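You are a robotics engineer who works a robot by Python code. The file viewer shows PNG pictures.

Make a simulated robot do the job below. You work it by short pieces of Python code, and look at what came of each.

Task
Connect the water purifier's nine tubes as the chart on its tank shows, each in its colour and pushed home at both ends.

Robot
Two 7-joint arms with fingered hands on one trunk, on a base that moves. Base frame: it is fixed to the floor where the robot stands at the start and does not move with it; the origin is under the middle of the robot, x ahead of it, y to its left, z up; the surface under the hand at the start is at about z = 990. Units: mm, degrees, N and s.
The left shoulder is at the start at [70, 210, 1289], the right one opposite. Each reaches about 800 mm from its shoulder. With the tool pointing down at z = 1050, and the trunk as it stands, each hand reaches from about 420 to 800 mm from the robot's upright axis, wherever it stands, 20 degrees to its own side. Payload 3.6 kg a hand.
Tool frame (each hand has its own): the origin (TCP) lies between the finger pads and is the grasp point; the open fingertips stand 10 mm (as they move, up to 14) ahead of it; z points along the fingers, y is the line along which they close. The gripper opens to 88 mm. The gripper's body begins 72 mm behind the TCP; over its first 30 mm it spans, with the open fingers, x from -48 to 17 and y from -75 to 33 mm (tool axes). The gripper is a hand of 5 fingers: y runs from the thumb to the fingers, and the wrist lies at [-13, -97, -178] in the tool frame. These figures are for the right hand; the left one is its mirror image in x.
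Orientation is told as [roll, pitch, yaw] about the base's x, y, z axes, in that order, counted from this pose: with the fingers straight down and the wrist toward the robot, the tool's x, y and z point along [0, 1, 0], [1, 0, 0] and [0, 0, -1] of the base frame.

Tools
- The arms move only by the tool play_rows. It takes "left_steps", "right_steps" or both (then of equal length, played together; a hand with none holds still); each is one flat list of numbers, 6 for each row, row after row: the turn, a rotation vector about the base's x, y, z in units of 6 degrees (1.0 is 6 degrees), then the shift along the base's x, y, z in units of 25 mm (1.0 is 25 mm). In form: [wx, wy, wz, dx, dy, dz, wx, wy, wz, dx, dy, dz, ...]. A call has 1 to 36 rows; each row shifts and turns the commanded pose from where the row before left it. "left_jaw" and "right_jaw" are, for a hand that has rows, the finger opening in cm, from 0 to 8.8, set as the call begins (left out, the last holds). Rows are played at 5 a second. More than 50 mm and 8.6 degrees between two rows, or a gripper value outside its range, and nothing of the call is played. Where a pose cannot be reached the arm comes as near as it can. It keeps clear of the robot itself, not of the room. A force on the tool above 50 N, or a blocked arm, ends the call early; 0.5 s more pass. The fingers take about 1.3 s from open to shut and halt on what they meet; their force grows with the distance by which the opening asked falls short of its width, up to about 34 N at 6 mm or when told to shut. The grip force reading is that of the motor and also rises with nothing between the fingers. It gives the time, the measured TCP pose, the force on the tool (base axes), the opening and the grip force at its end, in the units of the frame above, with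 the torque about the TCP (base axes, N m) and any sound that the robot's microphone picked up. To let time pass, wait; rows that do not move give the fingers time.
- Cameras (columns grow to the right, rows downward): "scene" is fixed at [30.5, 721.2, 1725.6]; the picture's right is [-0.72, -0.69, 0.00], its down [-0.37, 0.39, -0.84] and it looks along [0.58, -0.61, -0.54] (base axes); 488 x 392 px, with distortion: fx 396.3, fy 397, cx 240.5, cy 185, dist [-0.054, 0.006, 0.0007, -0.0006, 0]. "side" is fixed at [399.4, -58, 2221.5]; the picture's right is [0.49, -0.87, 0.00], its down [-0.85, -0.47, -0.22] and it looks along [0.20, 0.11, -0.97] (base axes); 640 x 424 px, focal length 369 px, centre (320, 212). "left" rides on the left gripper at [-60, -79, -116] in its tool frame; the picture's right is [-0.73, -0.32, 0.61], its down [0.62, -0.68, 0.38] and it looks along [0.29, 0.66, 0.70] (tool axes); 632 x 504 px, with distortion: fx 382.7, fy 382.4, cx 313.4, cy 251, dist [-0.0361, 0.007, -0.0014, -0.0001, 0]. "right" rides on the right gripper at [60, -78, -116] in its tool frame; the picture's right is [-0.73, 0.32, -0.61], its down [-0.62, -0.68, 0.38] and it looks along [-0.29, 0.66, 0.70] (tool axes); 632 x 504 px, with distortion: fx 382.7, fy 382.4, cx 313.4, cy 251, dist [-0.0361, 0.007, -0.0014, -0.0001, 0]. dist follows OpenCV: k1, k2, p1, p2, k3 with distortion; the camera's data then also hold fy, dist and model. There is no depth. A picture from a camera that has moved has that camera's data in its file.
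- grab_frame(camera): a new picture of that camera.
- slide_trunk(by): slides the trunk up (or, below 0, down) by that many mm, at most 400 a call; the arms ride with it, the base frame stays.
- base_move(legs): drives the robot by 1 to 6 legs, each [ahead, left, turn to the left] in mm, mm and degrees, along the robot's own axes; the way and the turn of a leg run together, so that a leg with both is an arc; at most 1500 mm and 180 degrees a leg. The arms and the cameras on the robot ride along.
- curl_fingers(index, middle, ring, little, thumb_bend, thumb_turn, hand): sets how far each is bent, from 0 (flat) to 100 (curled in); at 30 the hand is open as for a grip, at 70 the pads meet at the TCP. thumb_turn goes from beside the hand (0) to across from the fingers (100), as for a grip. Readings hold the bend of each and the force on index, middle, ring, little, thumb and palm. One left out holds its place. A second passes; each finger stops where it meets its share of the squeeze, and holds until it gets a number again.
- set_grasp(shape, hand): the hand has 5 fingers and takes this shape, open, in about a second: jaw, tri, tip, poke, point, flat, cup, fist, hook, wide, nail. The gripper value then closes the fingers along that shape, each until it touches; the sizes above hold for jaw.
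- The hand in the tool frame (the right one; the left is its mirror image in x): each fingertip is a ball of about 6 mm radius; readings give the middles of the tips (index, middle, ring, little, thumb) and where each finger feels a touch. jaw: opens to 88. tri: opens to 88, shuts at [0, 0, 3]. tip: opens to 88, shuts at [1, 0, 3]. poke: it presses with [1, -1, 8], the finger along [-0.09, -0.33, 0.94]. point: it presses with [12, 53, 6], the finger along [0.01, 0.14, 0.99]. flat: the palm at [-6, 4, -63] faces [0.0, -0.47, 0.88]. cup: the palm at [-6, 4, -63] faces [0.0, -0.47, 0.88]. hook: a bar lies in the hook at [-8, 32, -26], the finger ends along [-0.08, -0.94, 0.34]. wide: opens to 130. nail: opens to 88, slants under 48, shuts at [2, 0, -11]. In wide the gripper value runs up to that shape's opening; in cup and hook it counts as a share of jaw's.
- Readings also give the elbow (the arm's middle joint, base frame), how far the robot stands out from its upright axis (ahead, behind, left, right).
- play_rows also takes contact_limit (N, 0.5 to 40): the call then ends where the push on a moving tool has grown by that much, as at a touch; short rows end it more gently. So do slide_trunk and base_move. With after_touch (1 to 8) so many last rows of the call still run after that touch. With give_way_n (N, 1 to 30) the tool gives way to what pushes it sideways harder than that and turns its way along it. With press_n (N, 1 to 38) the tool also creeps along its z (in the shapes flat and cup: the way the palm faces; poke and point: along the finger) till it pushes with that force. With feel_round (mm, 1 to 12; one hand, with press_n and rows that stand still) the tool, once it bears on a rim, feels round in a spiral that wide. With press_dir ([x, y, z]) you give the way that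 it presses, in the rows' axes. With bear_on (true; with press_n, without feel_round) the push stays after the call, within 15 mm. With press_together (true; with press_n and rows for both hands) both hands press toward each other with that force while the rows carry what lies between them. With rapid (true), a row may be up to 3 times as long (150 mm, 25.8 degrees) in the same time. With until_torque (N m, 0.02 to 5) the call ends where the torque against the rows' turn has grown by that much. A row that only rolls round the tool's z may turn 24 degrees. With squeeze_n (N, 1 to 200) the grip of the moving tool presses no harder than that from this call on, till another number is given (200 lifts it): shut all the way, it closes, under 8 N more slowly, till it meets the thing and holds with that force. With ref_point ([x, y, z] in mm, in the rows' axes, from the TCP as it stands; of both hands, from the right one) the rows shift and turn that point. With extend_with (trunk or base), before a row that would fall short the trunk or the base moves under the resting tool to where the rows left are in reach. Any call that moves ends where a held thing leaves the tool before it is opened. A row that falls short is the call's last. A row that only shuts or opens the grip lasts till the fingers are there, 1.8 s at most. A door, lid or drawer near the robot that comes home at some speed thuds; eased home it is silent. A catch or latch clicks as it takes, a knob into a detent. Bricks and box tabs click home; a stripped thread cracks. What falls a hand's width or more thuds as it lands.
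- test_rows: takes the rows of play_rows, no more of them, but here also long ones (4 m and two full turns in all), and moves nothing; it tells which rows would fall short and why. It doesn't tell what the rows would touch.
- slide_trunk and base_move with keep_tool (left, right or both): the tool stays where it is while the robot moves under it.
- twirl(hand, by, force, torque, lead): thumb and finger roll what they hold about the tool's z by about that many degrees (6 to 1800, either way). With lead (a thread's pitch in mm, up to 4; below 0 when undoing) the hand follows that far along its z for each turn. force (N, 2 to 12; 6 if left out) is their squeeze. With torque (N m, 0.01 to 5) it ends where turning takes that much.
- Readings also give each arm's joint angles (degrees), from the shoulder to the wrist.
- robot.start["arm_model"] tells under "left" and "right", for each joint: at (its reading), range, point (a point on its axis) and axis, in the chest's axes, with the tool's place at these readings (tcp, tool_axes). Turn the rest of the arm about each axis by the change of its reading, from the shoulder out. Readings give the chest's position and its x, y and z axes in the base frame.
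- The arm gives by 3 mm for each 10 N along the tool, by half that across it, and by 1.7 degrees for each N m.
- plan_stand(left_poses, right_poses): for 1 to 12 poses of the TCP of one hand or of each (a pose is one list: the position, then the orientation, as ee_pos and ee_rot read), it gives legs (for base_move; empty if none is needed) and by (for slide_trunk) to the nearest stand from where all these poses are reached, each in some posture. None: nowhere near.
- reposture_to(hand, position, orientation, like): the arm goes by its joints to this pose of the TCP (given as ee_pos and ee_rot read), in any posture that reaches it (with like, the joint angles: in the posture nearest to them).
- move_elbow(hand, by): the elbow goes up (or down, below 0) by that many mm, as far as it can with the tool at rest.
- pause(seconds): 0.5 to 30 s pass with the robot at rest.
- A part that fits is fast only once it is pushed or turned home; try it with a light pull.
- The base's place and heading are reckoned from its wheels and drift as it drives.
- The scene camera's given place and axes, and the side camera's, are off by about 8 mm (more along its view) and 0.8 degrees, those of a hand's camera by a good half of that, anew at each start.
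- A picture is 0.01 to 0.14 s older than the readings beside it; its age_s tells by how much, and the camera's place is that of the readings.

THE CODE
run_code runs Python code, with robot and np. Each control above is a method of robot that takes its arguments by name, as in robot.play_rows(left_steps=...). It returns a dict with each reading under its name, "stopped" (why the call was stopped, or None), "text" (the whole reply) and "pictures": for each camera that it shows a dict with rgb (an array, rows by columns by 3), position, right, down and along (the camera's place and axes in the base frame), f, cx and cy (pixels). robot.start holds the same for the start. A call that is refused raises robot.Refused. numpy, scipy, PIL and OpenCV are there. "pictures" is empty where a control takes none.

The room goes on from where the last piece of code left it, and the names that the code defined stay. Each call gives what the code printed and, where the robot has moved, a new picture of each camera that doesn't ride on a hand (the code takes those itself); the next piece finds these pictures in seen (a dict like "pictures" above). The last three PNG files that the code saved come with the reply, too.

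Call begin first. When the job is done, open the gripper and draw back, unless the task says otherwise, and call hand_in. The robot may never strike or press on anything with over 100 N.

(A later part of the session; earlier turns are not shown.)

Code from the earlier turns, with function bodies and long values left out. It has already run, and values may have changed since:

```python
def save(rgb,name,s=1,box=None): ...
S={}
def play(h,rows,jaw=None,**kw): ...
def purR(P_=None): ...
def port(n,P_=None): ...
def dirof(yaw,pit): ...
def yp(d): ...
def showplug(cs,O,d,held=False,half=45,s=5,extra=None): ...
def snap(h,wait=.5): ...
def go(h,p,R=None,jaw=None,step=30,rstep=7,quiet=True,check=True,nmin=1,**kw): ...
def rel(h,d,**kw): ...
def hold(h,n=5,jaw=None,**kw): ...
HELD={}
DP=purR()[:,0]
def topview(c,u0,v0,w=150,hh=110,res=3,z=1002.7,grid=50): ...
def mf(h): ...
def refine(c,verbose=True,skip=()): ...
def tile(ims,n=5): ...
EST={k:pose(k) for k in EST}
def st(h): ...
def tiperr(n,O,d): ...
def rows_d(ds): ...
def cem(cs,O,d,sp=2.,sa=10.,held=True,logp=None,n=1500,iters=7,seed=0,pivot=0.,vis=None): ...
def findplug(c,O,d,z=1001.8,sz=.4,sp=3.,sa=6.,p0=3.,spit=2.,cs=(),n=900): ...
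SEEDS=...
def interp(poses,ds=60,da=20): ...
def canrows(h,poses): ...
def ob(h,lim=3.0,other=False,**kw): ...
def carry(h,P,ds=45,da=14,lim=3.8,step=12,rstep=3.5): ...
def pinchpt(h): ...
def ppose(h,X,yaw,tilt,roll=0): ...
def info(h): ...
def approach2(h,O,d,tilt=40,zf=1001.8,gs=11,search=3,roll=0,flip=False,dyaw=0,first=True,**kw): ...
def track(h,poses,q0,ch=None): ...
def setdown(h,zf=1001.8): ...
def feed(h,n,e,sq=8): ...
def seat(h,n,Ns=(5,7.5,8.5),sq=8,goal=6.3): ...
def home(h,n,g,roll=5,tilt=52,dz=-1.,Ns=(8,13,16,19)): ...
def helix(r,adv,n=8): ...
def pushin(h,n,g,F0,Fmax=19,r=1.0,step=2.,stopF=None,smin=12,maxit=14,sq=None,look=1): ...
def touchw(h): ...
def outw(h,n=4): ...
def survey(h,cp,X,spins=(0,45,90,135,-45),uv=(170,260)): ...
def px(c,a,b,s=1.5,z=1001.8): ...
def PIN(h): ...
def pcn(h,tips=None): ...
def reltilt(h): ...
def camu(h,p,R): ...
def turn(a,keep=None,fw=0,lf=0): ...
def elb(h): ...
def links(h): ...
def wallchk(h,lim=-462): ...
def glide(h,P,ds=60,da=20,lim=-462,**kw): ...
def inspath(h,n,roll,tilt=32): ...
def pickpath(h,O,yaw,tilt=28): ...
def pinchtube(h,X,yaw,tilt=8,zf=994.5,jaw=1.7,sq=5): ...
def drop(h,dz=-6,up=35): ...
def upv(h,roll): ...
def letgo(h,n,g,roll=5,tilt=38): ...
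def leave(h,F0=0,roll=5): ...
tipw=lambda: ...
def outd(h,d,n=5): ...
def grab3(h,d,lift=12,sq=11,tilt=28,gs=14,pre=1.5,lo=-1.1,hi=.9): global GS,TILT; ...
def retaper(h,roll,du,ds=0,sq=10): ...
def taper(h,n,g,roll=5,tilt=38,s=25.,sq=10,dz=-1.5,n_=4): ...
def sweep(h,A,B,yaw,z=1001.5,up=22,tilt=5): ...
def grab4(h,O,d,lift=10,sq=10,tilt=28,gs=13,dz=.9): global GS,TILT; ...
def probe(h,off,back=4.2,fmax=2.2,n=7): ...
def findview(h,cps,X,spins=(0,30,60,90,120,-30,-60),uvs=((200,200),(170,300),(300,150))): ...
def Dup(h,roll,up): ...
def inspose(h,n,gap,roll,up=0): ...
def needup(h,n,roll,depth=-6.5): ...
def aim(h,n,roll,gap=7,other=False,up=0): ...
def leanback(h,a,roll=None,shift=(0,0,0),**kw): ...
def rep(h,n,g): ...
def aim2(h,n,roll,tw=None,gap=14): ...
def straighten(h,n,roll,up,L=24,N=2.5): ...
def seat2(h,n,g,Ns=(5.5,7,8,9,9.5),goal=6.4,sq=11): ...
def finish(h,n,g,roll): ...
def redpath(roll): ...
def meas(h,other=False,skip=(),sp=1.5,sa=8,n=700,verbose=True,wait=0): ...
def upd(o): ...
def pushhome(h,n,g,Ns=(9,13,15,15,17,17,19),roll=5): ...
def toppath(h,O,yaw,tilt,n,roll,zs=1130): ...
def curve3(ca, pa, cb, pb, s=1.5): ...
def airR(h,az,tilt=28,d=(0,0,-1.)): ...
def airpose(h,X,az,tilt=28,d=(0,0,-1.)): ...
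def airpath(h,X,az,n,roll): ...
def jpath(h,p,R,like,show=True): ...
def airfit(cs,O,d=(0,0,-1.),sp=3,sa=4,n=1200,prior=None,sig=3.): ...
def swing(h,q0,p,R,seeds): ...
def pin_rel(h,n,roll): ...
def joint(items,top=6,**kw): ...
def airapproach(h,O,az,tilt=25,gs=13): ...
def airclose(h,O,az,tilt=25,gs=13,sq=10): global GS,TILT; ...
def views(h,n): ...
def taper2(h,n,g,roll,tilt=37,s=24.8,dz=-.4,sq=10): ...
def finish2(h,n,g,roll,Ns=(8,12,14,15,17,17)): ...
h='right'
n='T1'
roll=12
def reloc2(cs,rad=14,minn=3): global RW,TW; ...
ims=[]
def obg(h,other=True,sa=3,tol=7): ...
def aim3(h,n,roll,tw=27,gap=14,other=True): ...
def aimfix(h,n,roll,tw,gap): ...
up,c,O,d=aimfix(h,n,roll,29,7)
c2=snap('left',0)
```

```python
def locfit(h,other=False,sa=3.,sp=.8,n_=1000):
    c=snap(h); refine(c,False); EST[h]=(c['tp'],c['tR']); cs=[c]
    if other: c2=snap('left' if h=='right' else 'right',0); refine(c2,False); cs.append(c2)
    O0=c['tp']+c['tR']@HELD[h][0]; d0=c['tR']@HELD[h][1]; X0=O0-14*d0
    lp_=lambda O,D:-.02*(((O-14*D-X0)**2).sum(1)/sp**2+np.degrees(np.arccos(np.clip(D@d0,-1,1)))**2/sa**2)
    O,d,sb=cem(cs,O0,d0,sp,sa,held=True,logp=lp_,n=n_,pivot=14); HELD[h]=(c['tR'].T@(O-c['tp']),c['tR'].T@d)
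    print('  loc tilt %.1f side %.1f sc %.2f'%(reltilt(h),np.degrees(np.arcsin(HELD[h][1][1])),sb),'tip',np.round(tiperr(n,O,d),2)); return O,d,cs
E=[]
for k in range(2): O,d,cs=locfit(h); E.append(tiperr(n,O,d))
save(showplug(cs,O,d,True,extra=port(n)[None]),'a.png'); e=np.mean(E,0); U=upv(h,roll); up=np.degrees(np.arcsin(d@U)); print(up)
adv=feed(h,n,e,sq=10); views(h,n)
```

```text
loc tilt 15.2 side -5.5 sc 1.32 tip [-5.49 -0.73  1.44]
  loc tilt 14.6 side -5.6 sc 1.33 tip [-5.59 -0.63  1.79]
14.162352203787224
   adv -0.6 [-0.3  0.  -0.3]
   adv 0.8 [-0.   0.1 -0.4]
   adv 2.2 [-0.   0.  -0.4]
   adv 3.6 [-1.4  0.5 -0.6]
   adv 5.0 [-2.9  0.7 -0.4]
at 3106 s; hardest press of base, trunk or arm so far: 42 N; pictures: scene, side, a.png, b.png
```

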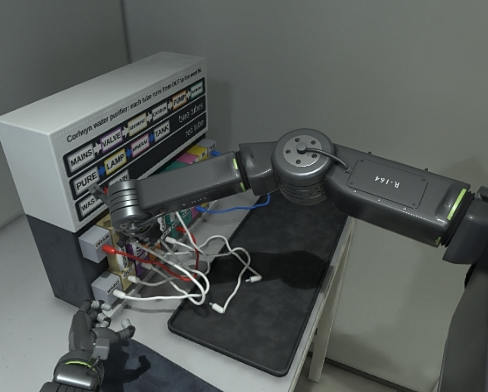

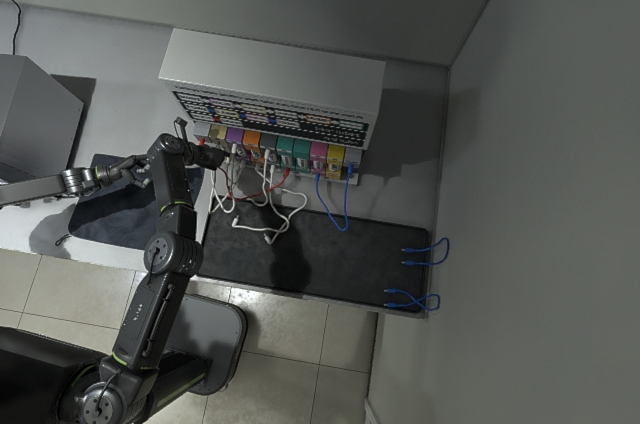

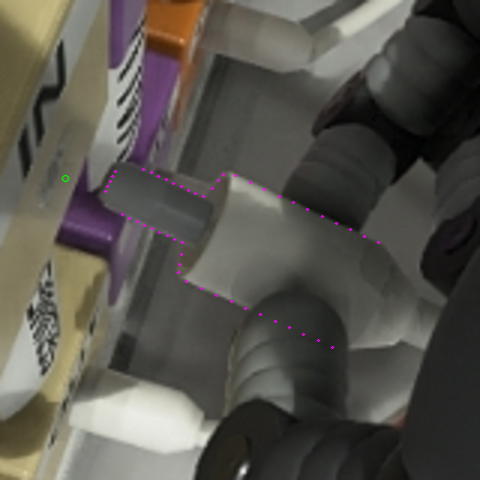

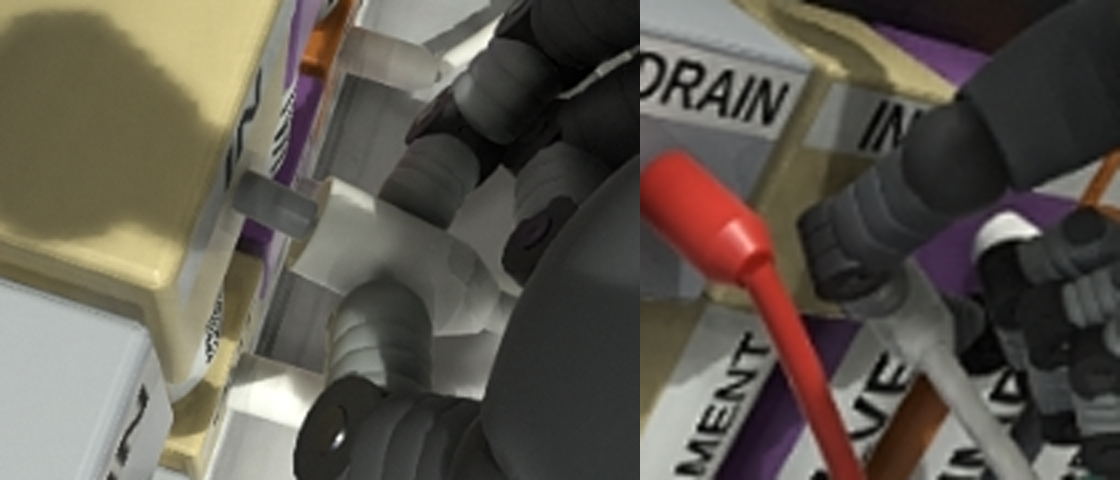

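```python
ims=[]; g=straighten(h,n,roll,up-2); info(h); views(h,n)
```

```text
gap 8.4 [-1.2  4.2] sc 1.83 s 14.1 ff 9.5 9.2
     pinch [-22.6   0.4  -1.2] F [-2.1 -0.1 -1.9] dff 0.3 cam -15
   bend [74.0, 100.0] [50.0, 100.0] I [2.2, 9.0, -10.2] M [-7.4, -2.8, -49.4] T [0.7, -12.2, -12.3] ff [9.5, 0.0, 9.2] touch [[2.4, 5.9, -9.4], [1.3, -8.1, -11.1]]
at 3109 s; hardest press of base, trunk or arm so far: 42 N; pictures: scene, side, b.png
```

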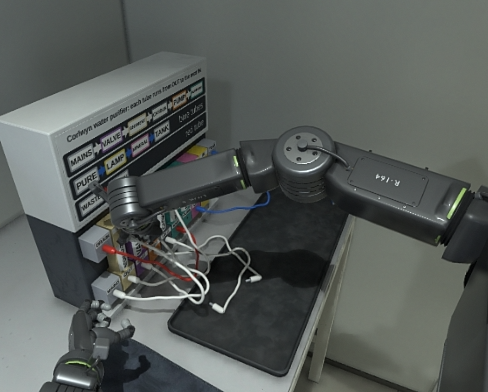

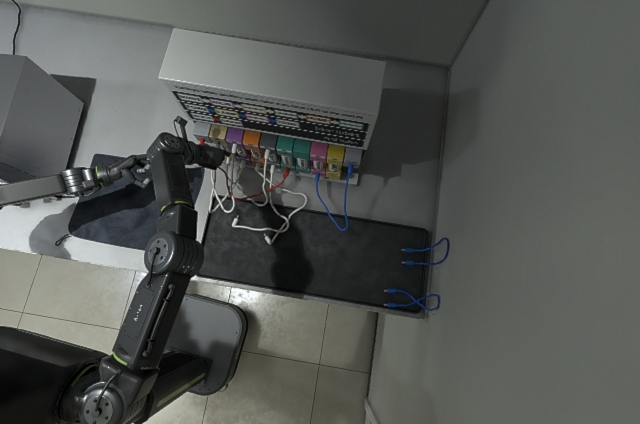

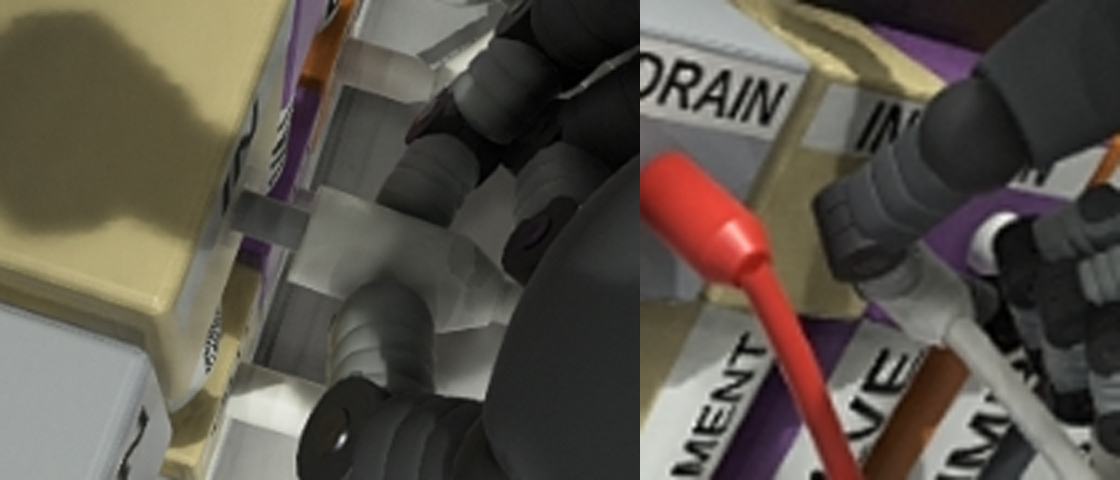

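```python
g=seat2(h,n,g); info(h); views(h,n)
if g<6.6:
    print(canrows(h,[ppose(h,port(n)-DP*35+[0,0,9],-1.4,38,roll),ppose(h,port(n)-DP*22,-1.4,37,roll)]))
    g,ok,F0=finish2(h,n,g,roll); views(h,n)
```

```text
wig adv 2.5 F [-3.5 -0.8 -1.8] []
   gap 6.1 [0.4 1.7] sc 1.78 s 13.2 ff 10.8 9.5
     pinch [-19.3  -0.2  -1.2] F [-3.5 -0.9 -1.8] dff 1.3 cam -12
   bend [74.0, 100.0] [50.0, 100.0] I [3.3, 8.8, -10.2] M [-7.4, -2.8, -49.4] T [0.7, -12.2, -12.3] ff [10.8, 0.1, 9.5] touch [[2.8, 6.2, -10.7], [2.6, -7.8, -11.1]]
(True, 'every row is in reach')
   gap 6.8 [-2.2  4.7] sc 1.85 s 30.4 ff 0.0 0.0
   out 6.075370911538848 F [-1.4 -0.8  0. ] pin [-31.6  -2.   -0.1] [4.7, 0.0, 0.0, 0.1, 3.6, 0.1]
   out 3.4957252261427296 F [-1.3 -0.7  0.2] pin [-31.1  -3.1  -1.9] [4.7, 0.0, 0.0, 0.0, 3.6, 0.0]
   out -0.018161910678366477 F [-4.  -2.2  0.3] pin [-33.3  -5.4  -2.1] [14.0, 0.1, 0.0, 0.0, 6.6, 0.1]
   gap 5.4 [-1.2  2.1] sc 1.75 s 25.7 ff 14.0 6.6
   wig adv 4.6 F [-7.5 -0.8 -0.1] []
   gap 3.7 [0.3 1.7] sc 1.75 s 26.6 ff 11.8 9.0
   wig adv 0.8 F [-11.2  -1.    0.2] []
   gap 3.9 [-0.2 -2.1] sc 1.61 s 26.5 ff 14.0 9.2
HEARD snap
   wig adv 4.6 F [-11.3  -1.5  -0.2] []
   gap -0.2 [0.8 1.3] sc 1.66 s 26.4 ff 14.8 9.4
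HOME T1 gap -0.2
[-24.4  -4.3  -2.3]
   gap -0.1 [0.6 0.7] sc 1.97 s 36.9 ff 0.1 0.1
at 3165 s; hardest press of base, trunk or arm so far: 42 N; pictures: scene, side, b.png
```

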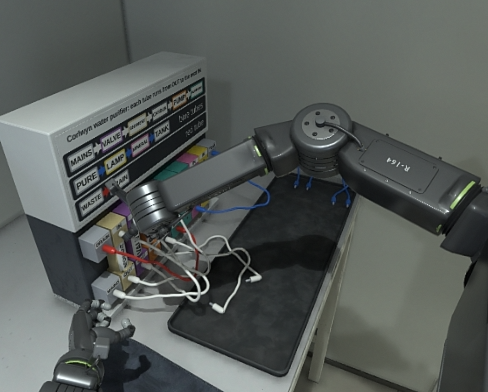

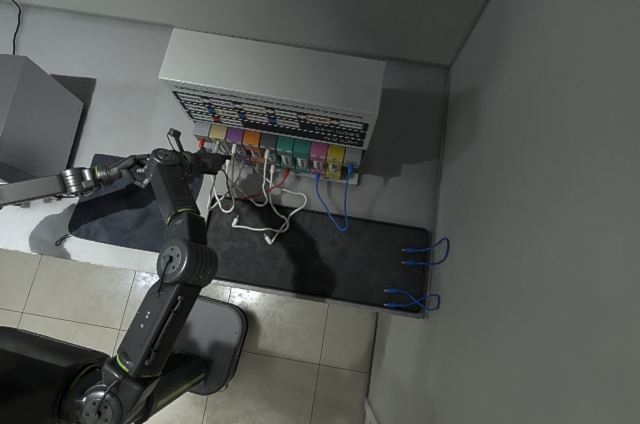

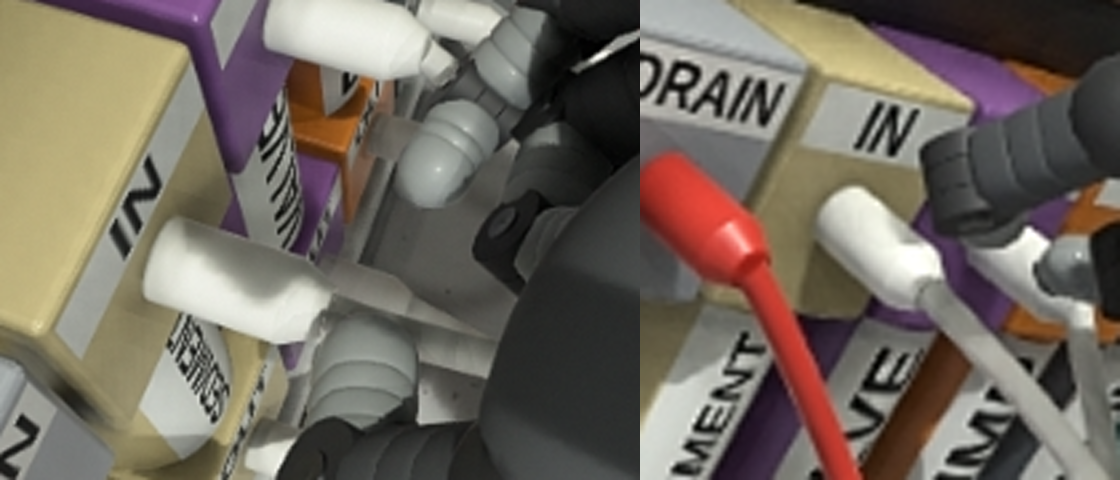

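```python
rel(h,[-30,0,25],step=10,contact_limit=5); p,R=ppose(h,[590,90,1240],-1.4,30,40); glide(h,[(p,R)]); st(h)
pl,Rl=EST['left']; go('left',pl+[-110,90,90],Rl,step=30); st('left')
c=survey('right',np.array([440,40,1270.]),np.array([570,50,1002.]),uv=(200,230)); st('right'); save(c['rgb'],'a.png',1.5); save(topview(c,570,50,220,150,res=2.4),'b.png'); cA=c
```

```text
right p [ 592.89   96.6  1232.3 ] q [ 111.   56. -116.  104.  -98.   62.  -26.] elb [ 243.  -71. 1461.] F [ 0.6  -0.11 -0.5 ] open 21.9 grip 0.0
left p [ 518.37  423.16 1279.2 ] q [  76.   67.  -89.  125. -120.    8.  -91.] elb [ 299.  857. 1371.] F [-0.3   0.64 -1.4 ] open 32.3 grip 0.1
right p [ 470.71    3.09 1127.5 ] q [ 108.   81. -127.  112. -108.   45. -113.] elb [ 126. -122. 1405.] F [-0.15  0.16  0.3 ] open 21.9 grip 0.0
at 3177 s; hardest press of base, trunk or arm so far: 42 N; pictures: scene, side, a.png, b.png
```

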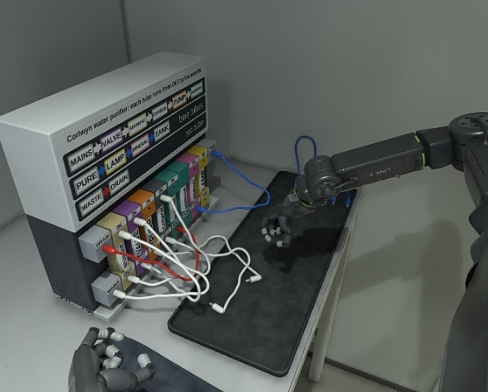

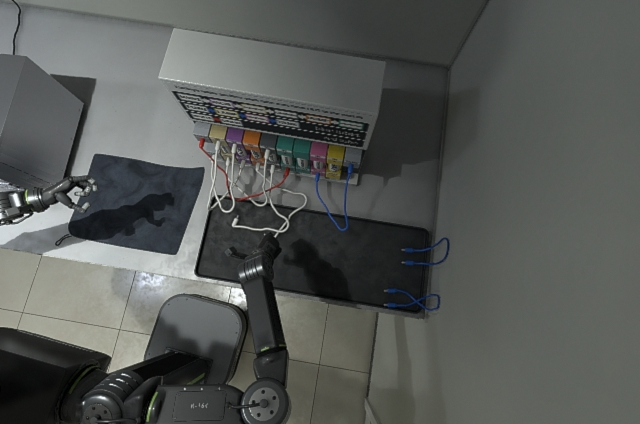

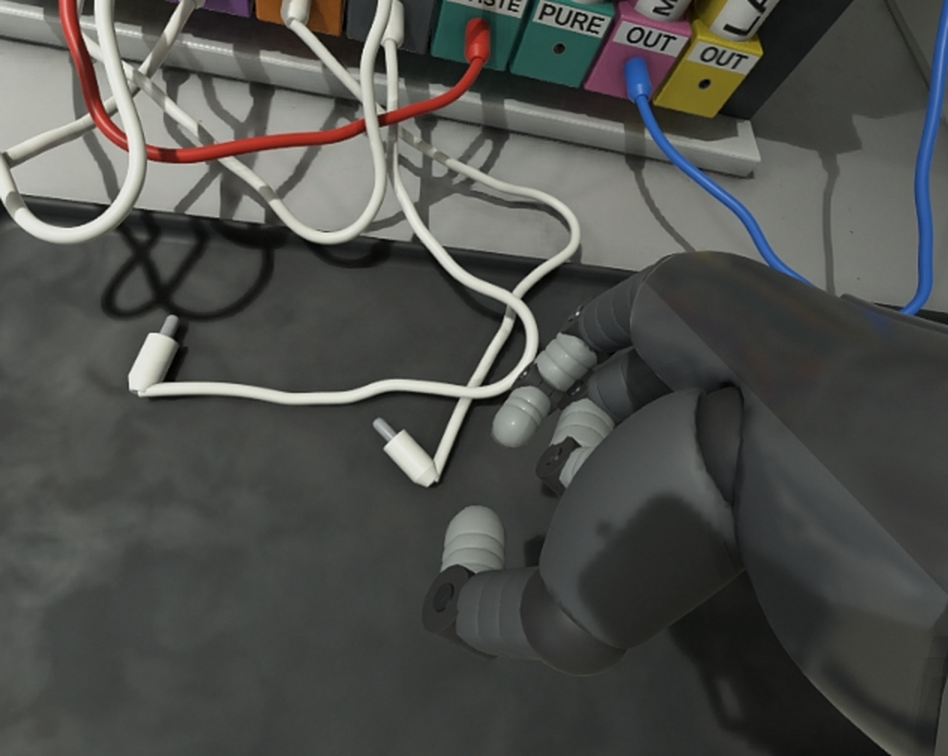

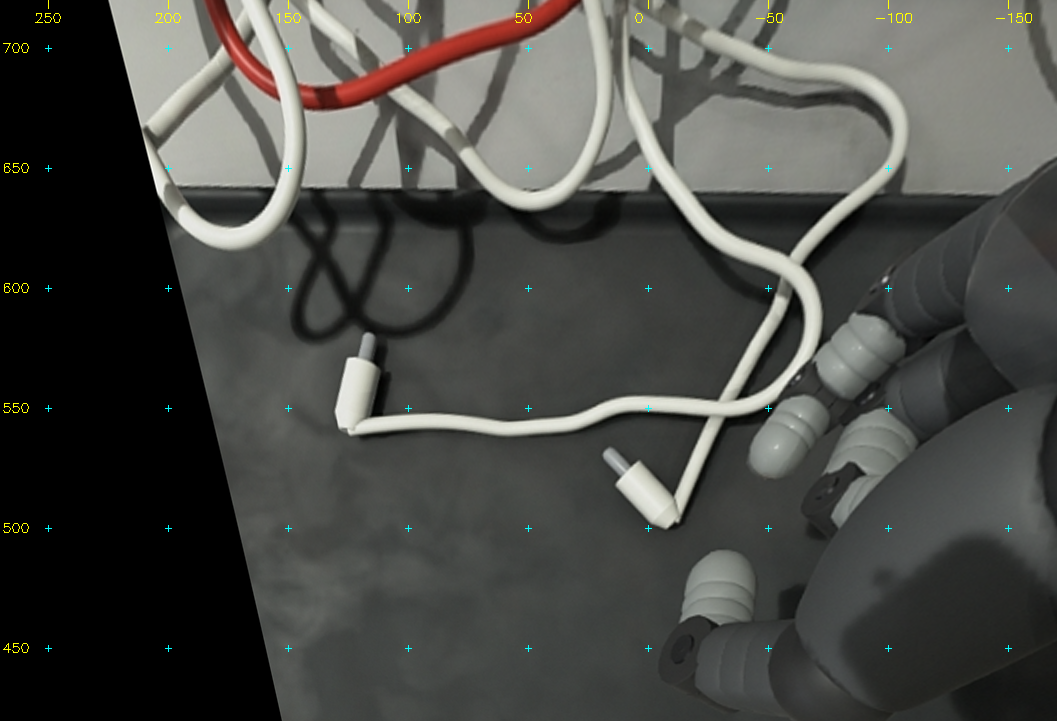

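```python
upd(robot.set_grasp(shape='poke',hand='right'))
P=[ppose(h,(520,90,1100),80,5,-12),ppose(h,(570,103,1024),80,5,-12),ppose(h,(555,155,1002),80,5,-12)]
ok,t=canrows(h,P); print(ok,t)
if ok:
    glide(h,P[:1]); sweep(h,(571,103),(553,154),80); rel(h,[-40,-20,40],step=15)
    upd(robot.set_grasp(shape='nail',hand='right')); hold(h,4,jaw=2.0,squeeze_n=20)
    c=snap(h); st(h); save(c['rgb'],'a.png',1.5); save(topview(c,550,120,100,60,res=4,grid=25),'b.png')
```

```text
False right hand would fall short: row 6, 7, 8 (row 6: joint 5 at its end (1 is at the shoulder); short by 22.0 mm and 0.0 degrees; another posture of the arm reaches the last pose; with extend_with the robot looks for a place from which the rows are in reach)
at 3179 s; hardest press of base, trunk or arm so far: 42 N; pictures: scene, side
```

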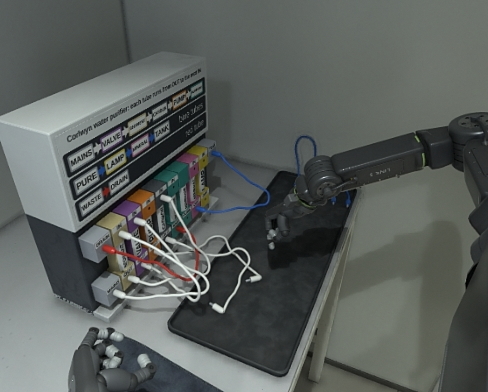

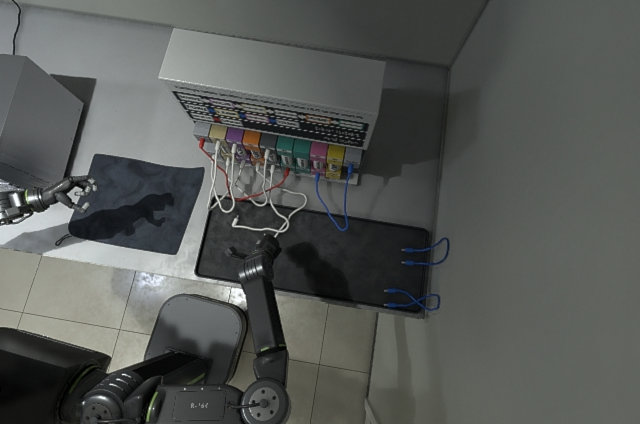

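```python
n='T3'; roll=12
PP=P+toppath(h,(548,150,1002),80,28,n,roll)
w,Qs,Es=track(h,interp([ppose(h,(490,40,1180),80,5,-12)]+PP),SEEDS)
for i in np.argsort(-w)[:4]: print(round(w[i]),np.round(Qs[0,i]),np.round(Qs[10,i]),np.round(Qs[-2,i]))
w2_,Qs2,_=track(h,interp([ppose(h,(490,40,1180),80,5,-12)]+P),SEEDS); i=w2_.argmax(); print('poke only',round(w2_[i]),np.round(Qs2[0,i]))
w3_,Qs3,_=track(h,interp(toppath(h,(548,150,1002),80,28,n,roll)),SEEDS)
for i in np.argsort(-w3_)[:4]: print('pick',round(w3_[i]),np.round(Qs3[0,i]),np.round(Qs3[-2,i]))
q1=jpath(h,*ppose(h,(490,40,1180),80,5,-12),Qs2[0,w2_.argmax()])
```

```text
5 [ 69.  84. -82. 128.  37. -50.  69.] [ 62.  63. -82. 109.  41. -43.  91.] [  99.   22. -120.   54.   76.  -67.  136.]
5 [ 80.  84. -93. 128.  37. -50.  70.] [ 66.  63. -88. 109.  41. -42.  93.] [  99.   22. -120.   54.   76.  -67.  136.]
5 [  96.   84. -111.  128.   37.  -48.   72.] [ 70.  63. -92. 109.  41. -40.  95.] [  99.   22. -120.   54.   76.  -67.  136.]
5 [ 38.  82. -49. 128.  38. -53.  65.] [ 44.  60. -60. 109.  42. -49.  81.] [  99.   22. -120.   54.   76.  -67.  136.]
poke only 16 [ 17.  77. -25. 128.  39. -57.  59.]
pick 6 [  61.   61.  -91.  102. -139.   26. -100.] [  99.   22. -121.   54. -102.   66.  -44.]
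pick 6 [  63.   61.  -93.  102. -139.   26.  -99.] [  99.   22. -121.   54. -102.   66.  -44.]
pick 6 [  66.   61.  -97.  102. -140.   25.  -96.] [  99.   22. -121.   54. -102.   66.  -44.]
pick 5 [  83.   58. -120.  102.   27.  -19.  105.] [  99.   22. -120.   54.   76.  -67.  136.]
margin [16.] [ 24.  80. -33. 128.  39. -55.  62.]
  tcp [ 471.    3. 1128.] wrist [ 389.  -33. 1311.] elbow [ 128. -123. 1406.]
  tcp [ 506.  103. 1193.] wrist [ 390.  -13. 1313.] elbow [ 132. -122. 1396.]
  tcp [ 543.  126. 1271.] wrist [ 388.    4. 1315.] elbow [ 133. -121. 1385.]
  tcp [ 571.   91. 1307.] wrist [ 383.   17. 1319.] elbow [ 131. -121. 1374.]
  tcp [ 574.   46. 1286.] wrist [ 375.   27. 1323.] elbow [ 126. -120. 1363.]
  tcp [ 545.   27. 1233.] wrist [ 366.   32. 1329.] elbow [ 118. -120. 1354.]
  tcp [ 489.   40. 1183.] wrist [ 355.   35. 1335.] elbow [ 107. -120. 1347.]
at 3179 s; hardest press of base, trunk or arm so far: 42 N; pictures: none, as the robot has not moved
```

```python
for yaw_,tilt_ in [(80,15),(70,15),(80,25),(60,15),(60,25),(50,10)]:
    P=[ppose(h,(520,90,1100),yaw_,tilt_,-12),ppose(h,(570,103,1024),yaw_,tilt_,-12),ppose(h,(555,155,1002),yaw_,tilt_,-12)]
    ok,t=canrows(h,P); print(yaw_,tilt_,ok)
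    if ok: break
if ok:
    glide(h,P[:1]); sweep(h,(571,103),(553,154),yaw_,tilt=tilt_); rel(h,[-40,-20,40],step=15)
    upd(robot.set_grasp(shape='nail',hand='right')); hold(h,4,jaw=2.0,squeeze_n=20)
    c=snap(h); st(h); save(c['rgb'],'a.png',1.5); save(topview(c,550,120,100,60,res=4,grid=25),'b.png')
```

```text
80 15 True
tip [ 571.6  101.4 1002.9]
tip [ 551.5  154.9 1002.5]
right p [ 510.69  130.78 1068.3 ] q [   2.   42.  -18.  119. -159.   55. -135.] elb [ 105.  -16. 1172.] F [ 0.47 -0.17  0.3 ] open 19.6 grip 0.0
at 3196 s; hardest press of base, trunk or arm so far: 42 N; pictures: scene, side, a.png, b.png
```

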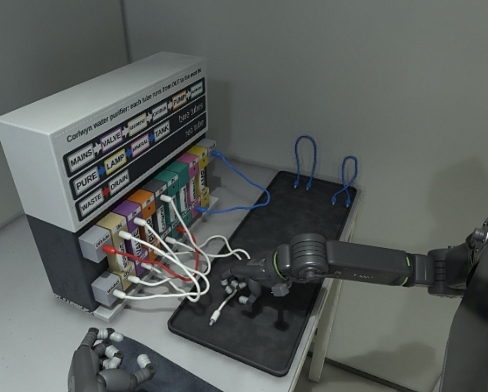

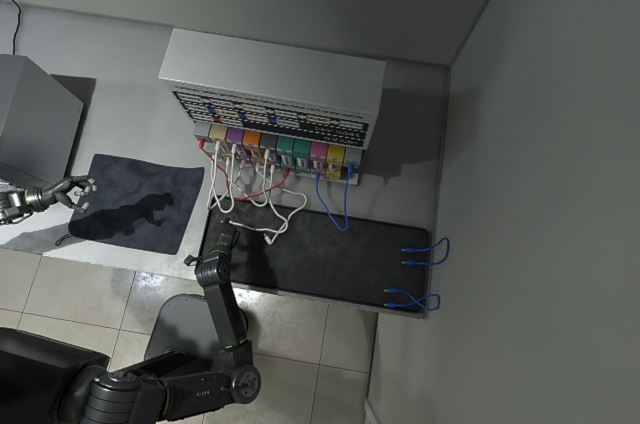

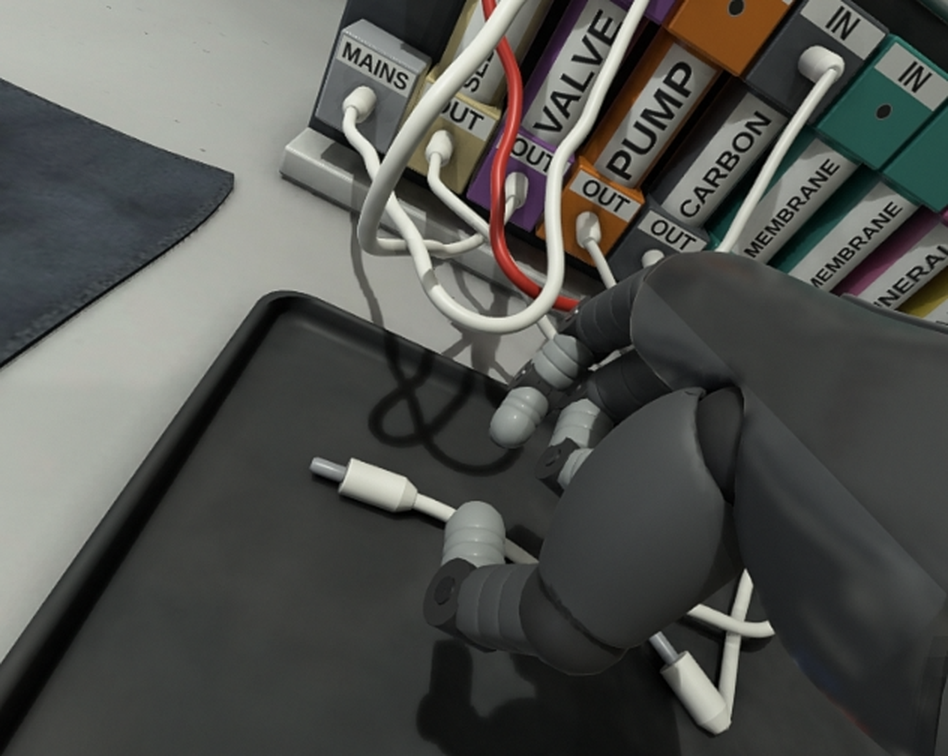

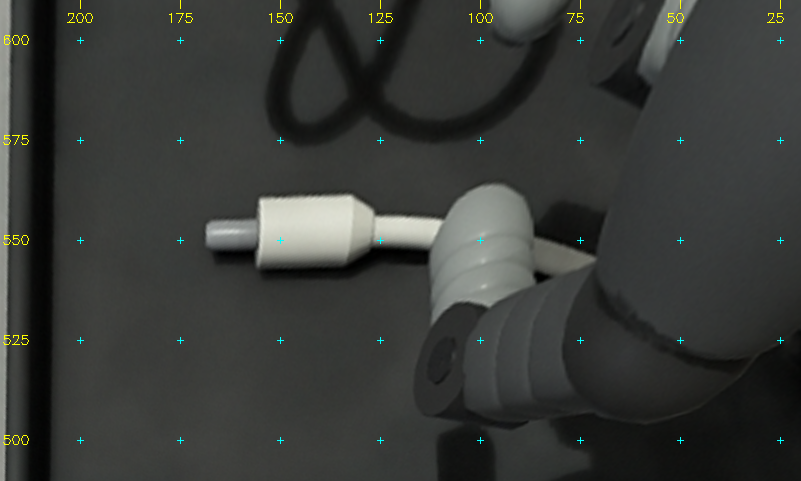

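```python
O,d,sb=findplug(c,np.array([551.5,155,1001.8]),dirof(91,2.5))
PT=toppath(h,O,yp(d)[0],28,n,roll); print(canrows(h,PT[:3]),canrows(h,PT))
w3_,Qs3,_=track(h,interp([EST[h]]+PT),np.vstack([S[h+'_joint angles'],SEEDS]))
for i in [0]+list(np.argsort(-w3_)[:6]): print('pick',round(w3_[i]),np.round(Qs3[0,i]),np.round(Qs3[3,i]),np.round(Qs3[-2,i]))
```

```text
plug [ 552.35  155.56 1001.78] [93.   1.9] score 2.63
(True, 'every row is in reach') (True, 'every row is in reach')
pick 5 [   6.   47.  -24.  119. -159.   53. -129.] [  35.   50.  -59.   86. -108.   30. -158.] [  97.   21. -120.   51. -103.   65.  -44.]
pick 6 [  73.   65. -109.  119.    6.  -43.  106.] [  79.   49. -125.   86.   48.   -1.   79.] [  96.   21. -118.   51.   75.  -66.  136.]
pick 5 [ 24.  61. -51. 119.  16. -47.  75.] [ 43.  52. -71.  86.  75. -25.  26.] [  96.   21. -118.   51.   75.  -66.  136.]
pick 5 [ 47.  66. -78. 119.  11. -44.  90.] [  63.   53. -101.   86.   80.  -12.   35.] [  96.   21. -118.   51.   75.  -66.  136.]
pick 5 [ 49.  66. -80. 119.  11. -44.  91.] [  65.   53. -104.   86.   80.  -11.   35.] [  96.   21. -118.   51.   75.  -66.  136.]
pick 5 [   6.   47.  -24.  119. -159.   53. -129.] [  35.   50.  -59.   86. -108.   30. -158.] [  97.   21. -120.   51. -103.   65.  -44.]
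pick 5 [ 12.  54. -35. 119.  19. -50.  62.] [ 33.  49. -55.  86.  71. -32.  21.] [  96.   21. -118.   51.   75.  -66.  136.]
at 3196 s; hardest press of base, trunk or arm so far: 42 N; pictures: scene, side
```

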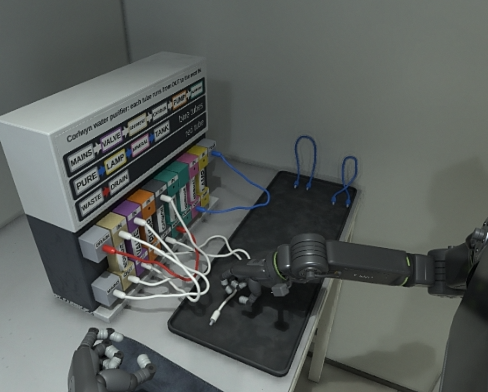

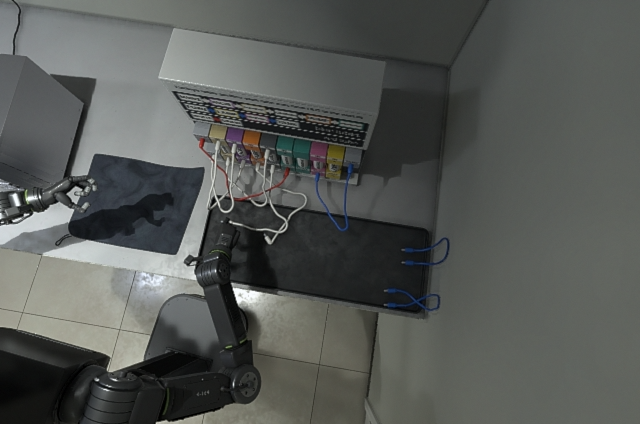

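```python
ims=[]; O,d,im=approach2(h,O,d,tilt=28,gs=13,search=2); st(h); save(im,'a.png',.8)
if pinchpt(h)[2]<1004: O,d,cs=grab4(h,O,d,tilt=28); save(ims[-1],'b.png',.8)
```

```text
plug [ 552.32  155.59 1001.81] [92.6  2.8] score 2.59
  plug [ 552.34  155.82 1001.9 ] [93.5  2.9] score 2.37
  touch 2.1 [0.0, 1.1, 0.1, 0.0, 1.0, 0.0] [None, [-8.7, -0.5, -20.1], None, None, [-0.6, -13.4, -5.7]] z 1001.9
  plug [ 550.19  155.44 1002.12] [91.3  3.3] score 2.45
right p [550.66 147.32 991.  ] q [  19.   40.  -31.   87. -116.   45. -168.] elb [ 175.  -10. 1181.] F [0.93 0.83 2.1 ] open 21.3 grip 0.1
   z 1003.0 axis 1001.4 [0.1, 0.0, 0.0, 0.0, 0.0]
   ff [7.3, 0.0, 0.0, 0.0, 7.4] op 10.1
  t3210 tip [ 548.3  167.9 1013.8] yp [94.   3.1] tilt 25.0 side -0.4 s 14.3 out 1.5 sc 2.39 ff 7.2 0.0 7.1 op 10.0
at 3210 s; hardest press of base, trunk or arm so far: 42 N; pictures: scene, side, a.png, b.png
```

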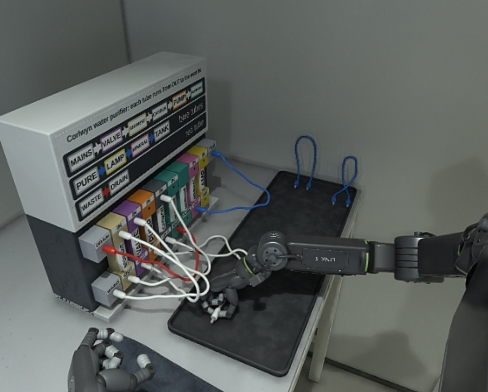

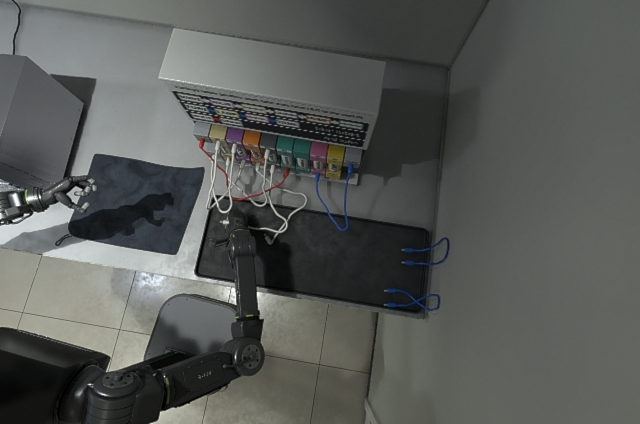

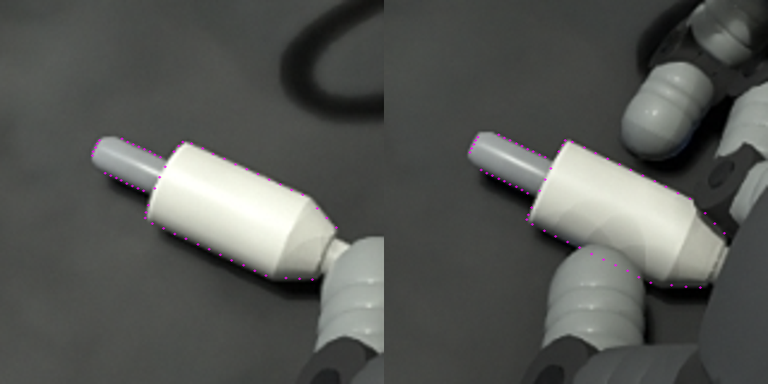

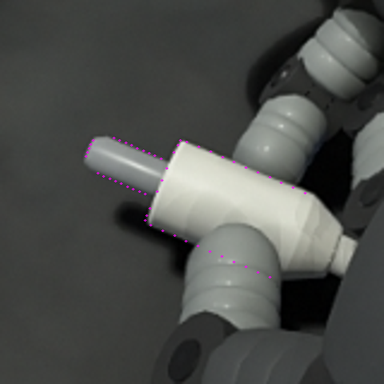

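```python
ims=[]
P=[ppose(h,(530,115,1050),88,28),ppose(h,(520,70,1130),55,28,15),ppose(h,(570,60,1195),20,28,25),ppose(h,(660,70,1215),-1.4,29,roll)]
ok,t=canrows(h,P+inspath(h,n,roll,29)); print(ok,t)
if ok:
    O,d,cs=carry(h,P,ds=50,da=18,lim=4); st(h)
    save(tile(ims,6),'a.png',.45); save(cs[0]['rgb'],'b.png',1.3)
```

```text
True every row is in reach
  t3211 tip [ 538.1  155.4 1033.4] yp [91.6  4.4] tilt 23.6 side -0.9 s 14.3 out 1.7 sc 2.23 ff 7.1 0.0 6.9 op 9.5
  t3212 tip [ 529.5  140.9 1051.5] yp [88.6  4.2] tilt 23.6 side -0.5 s 14.2 out 0.9 sc 2.26 ff 7.1 0.1 7.0 op 9.5
  t3213 tip [ 530.2  126.2 1081.5] yp [77.3  5.9] tilt 23.3 side -0.7 s 14.2 out -0.2 sc 2.41 ff 7.1 0.0 7.1 op 9.5
  t3214 tip [ 532.9  109.5 1108. ] yp [65.7  5.3] tilt 23.3 side -0.5 s 14.1 out -0.0 sc 2.35 ff 7.5 0.0 7.2 op 9.5
  t3216 tip [ 534.1   89.9 1138.7] yp [52.5 20. ] tilt 8.0 side -2.9 s 14.2 out 1.2 sc 2.10 ff 7.9 0.0 7.2 op 9.8
  t3218 tip [ 554.7   82.9 1164.3] yp [39.6 24.3] tilt 5.0 side -3.9 s 14.4 out 1.1 sc 2.13 ff 8.3 0.0 7.7 op 9.1
  t3219 tip [ 575.1   77.2 1184. ] yp [26.7 23.6] tilt 4.5 side -3.9 s 14.3 out 1.5 sc 1.96 ff 8.2 0.1 7.7 op 9.1
  t3220 tip [ 592.1   63.2 1209.7] yp [ 5.7 32.3] tilt -6.7 side -2.4 s 12.9 out 2.6 sc 1.94 ff 8.7 0.0 7.9 op 8.9
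  t3222 tip [ 636.7   68.4 1220.8] yp [ 5.  32.6] tilt -4.6 side -6.4 s 13.8 out 1.0 sc 1.85 ff 8.6 0.0 8.1 op 8.9
  t3224 tip [ 683.7   68.5 1225.8] yp [-10.6  27. ] tilt 0.9 side 2.7 s 13.6 out 2.3 sc 1.59 ff 8.8 0.1 8.3 op 9.0
right p [ 662.33   72.82 1204.1 ] q [  96.   40. -104.   86. -122.   81.  -31.] elb [ 319.  -14. 1423.] F [-1.12 -0.45 -1.4 ] open 9.0 grip 10.3
at 3224 s; hardest press of base, trunk or arm so far: 42 N; pictures: scene, side, a.png, b.png
```

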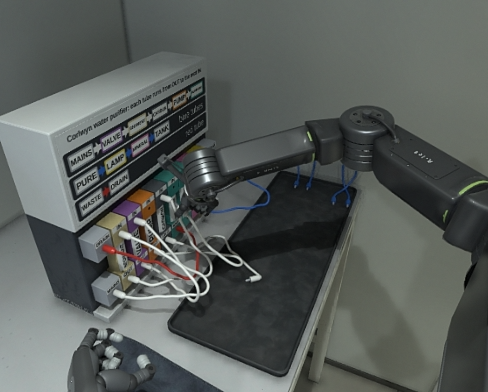

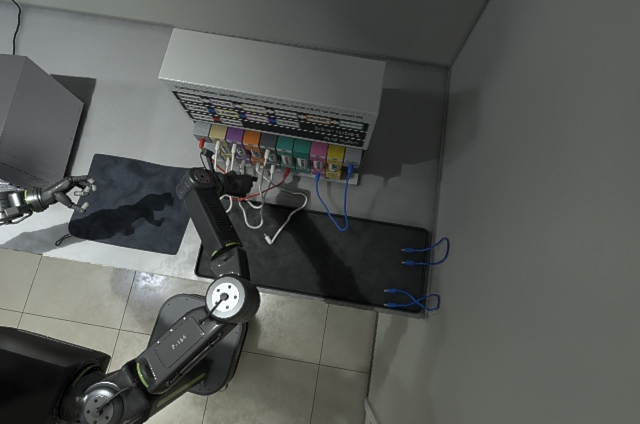

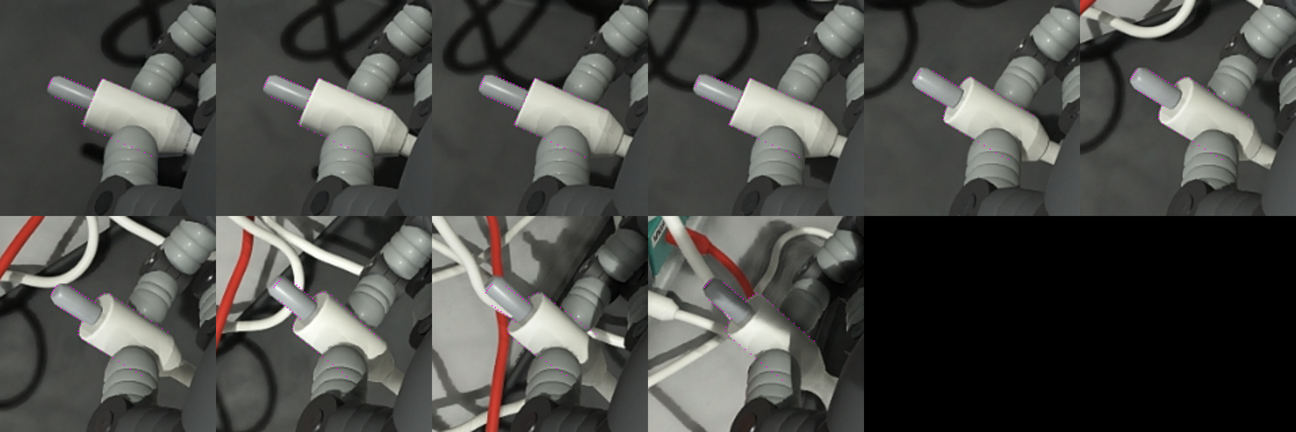

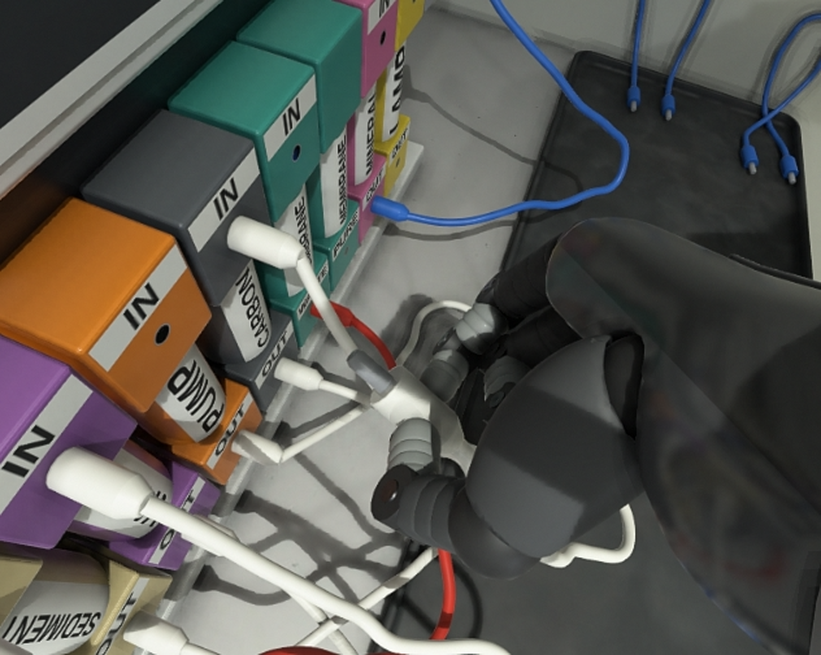

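```python
go(h,*ppose(h,(640,70,1200),-1.4,30,22),step=8,rstep=3)
p,R=findview('left',[(620,380,1290),(600,400,1290),(580,400,1300)],(670,70,1190),uvs=((200,200),(170,250),(250,150),(300,150)))
go('left',p,R,step=25); st('left'); ims=[]; O,d,cs=locfit(h,other=True,sa=6,sp=1.5,n_=1500)
save(showplug(cs,O,d,True),'a.png',.8); save(cs[1]['rgb'],'b.png',1.4); st(h); print(mf(h))
```

```text
view (620, 380, 1290) (200, 200) 60 [ 617.  263. 1192.]
go left err [ 2.88 -1.98  3.91] rot [0.13 0.09 0.07] q [  96.   14. -136.   68. -130.  -35.  -30.]
left p [ 620.31  261.46 1196.2 ] q [  96.   14. -136.   68. -130.  -35.  -30.] elb [ 436.  624. 1414.] F [ 0.15 -0.48 -0.1 ] open 32.3 grip 0.0
  loc tilt -2.9 side -0.2 sc 1.57 tip [-89.59  -8.97  23.12]
right p [ 645.45   71.61 1190.6 ] q [ 100.   46. -110.   90. -114.   71.  -28.] elb [ 297.  -39. 1435.] F [ 0.57  0.11 -1.3 ] open 8.9 grip 10.1
[ 0.15 -0.19 -0.36]
at 3229 s; hardest press of base, trunk or arm so far: 42 N; pictures: scene, side, a.png, b.png
```

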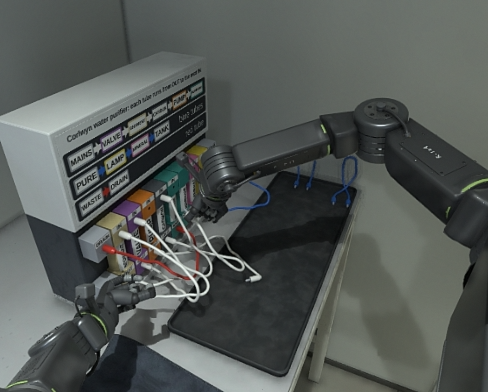

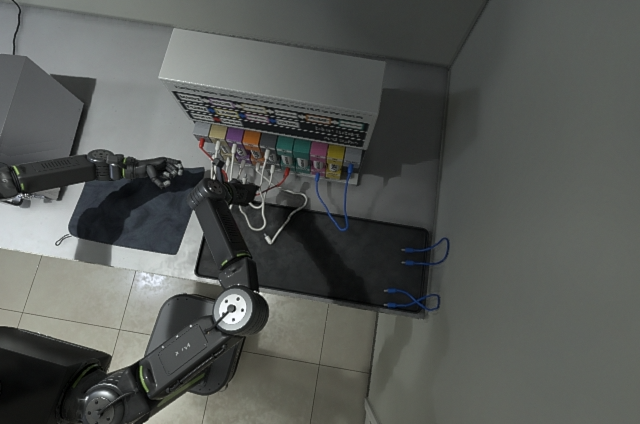

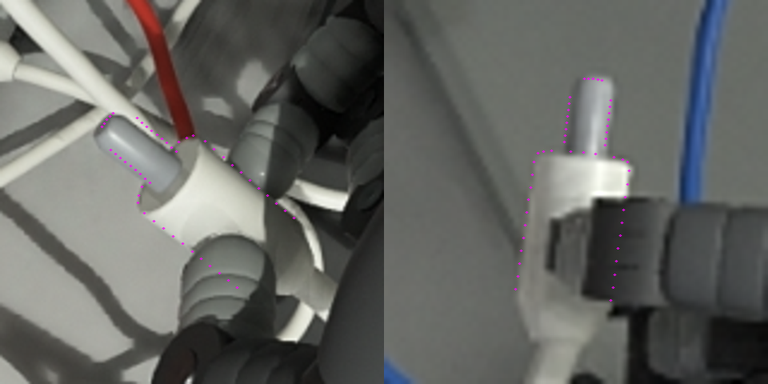

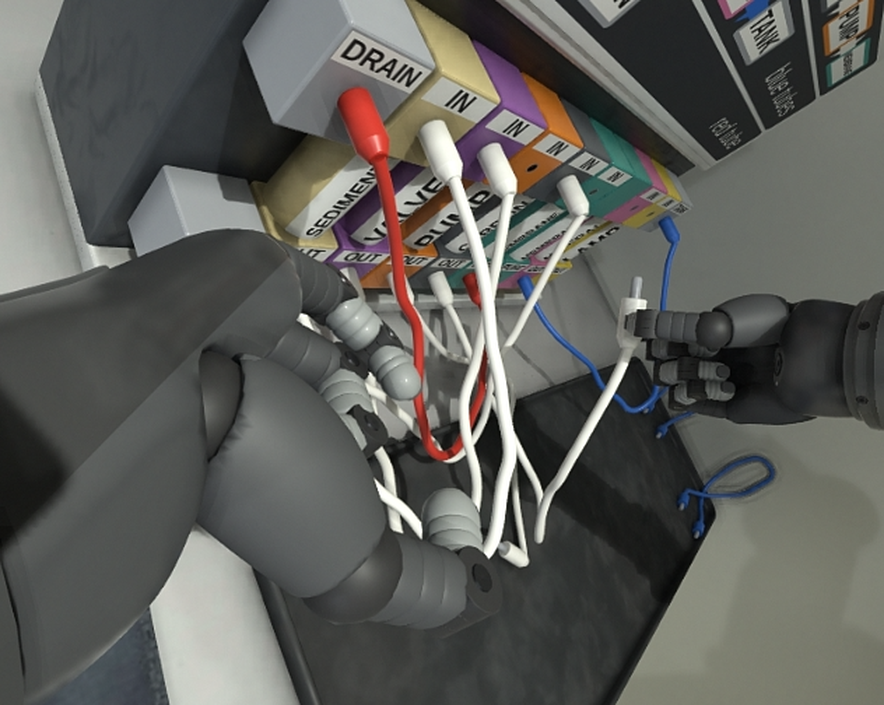

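```python
pl,Rl=EST['left']; go('left',pl+[-20,45,25],Rl,step=20)
up=30-reltilt(h)
p,R=inspose(h,n,45,16,up); print(canrows(h,[(p,R),inspose(h,n,7,9,up)]))
go(h,p,R,step=8,rstep=3); O,d,cs=locfit(h,other=True,sa=5,sp=1.,n_=1500); a=[showplug(cs,O,d,True)]
roll=9; up=30-reltilt(h); p,R=inspose(h,n,20,roll,up); go(h,p,R,step=5,rstep=2,contact_limit=3); O,d,cs=locfit(h,other=True,sa=4,sp=.8,n_=1500); a.append(showplug(cs,O,d,True,extra=port(n)[None])); st(h); print(mf(h))
save(np.vstack(a),'a.png',.8); views(h,n)
```

```text
(True, 'every row is in reach')
  loc tilt -3.7 side -2.2 sc 1.59 tip [-44.32   1.09  -0.19]
  loc tilt -0.6 side -2.0 sc 1.52 tip [-19.47  -0.19  -0.58]
right p [ 714.94   73.28 1167.2 ] q [  94.   28. -112.   66. -117.   72.  -33.] elb [ 358.   35. 1412.] F [ 0.46 -0.48 -0.6 ] open 9.3 grip 10.0
[-0.31 -0.07 -0.33]
at 3235 s; hardest press of base, trunk or arm so far: 42 N; pictures: scene, side, a.png, b.png
```

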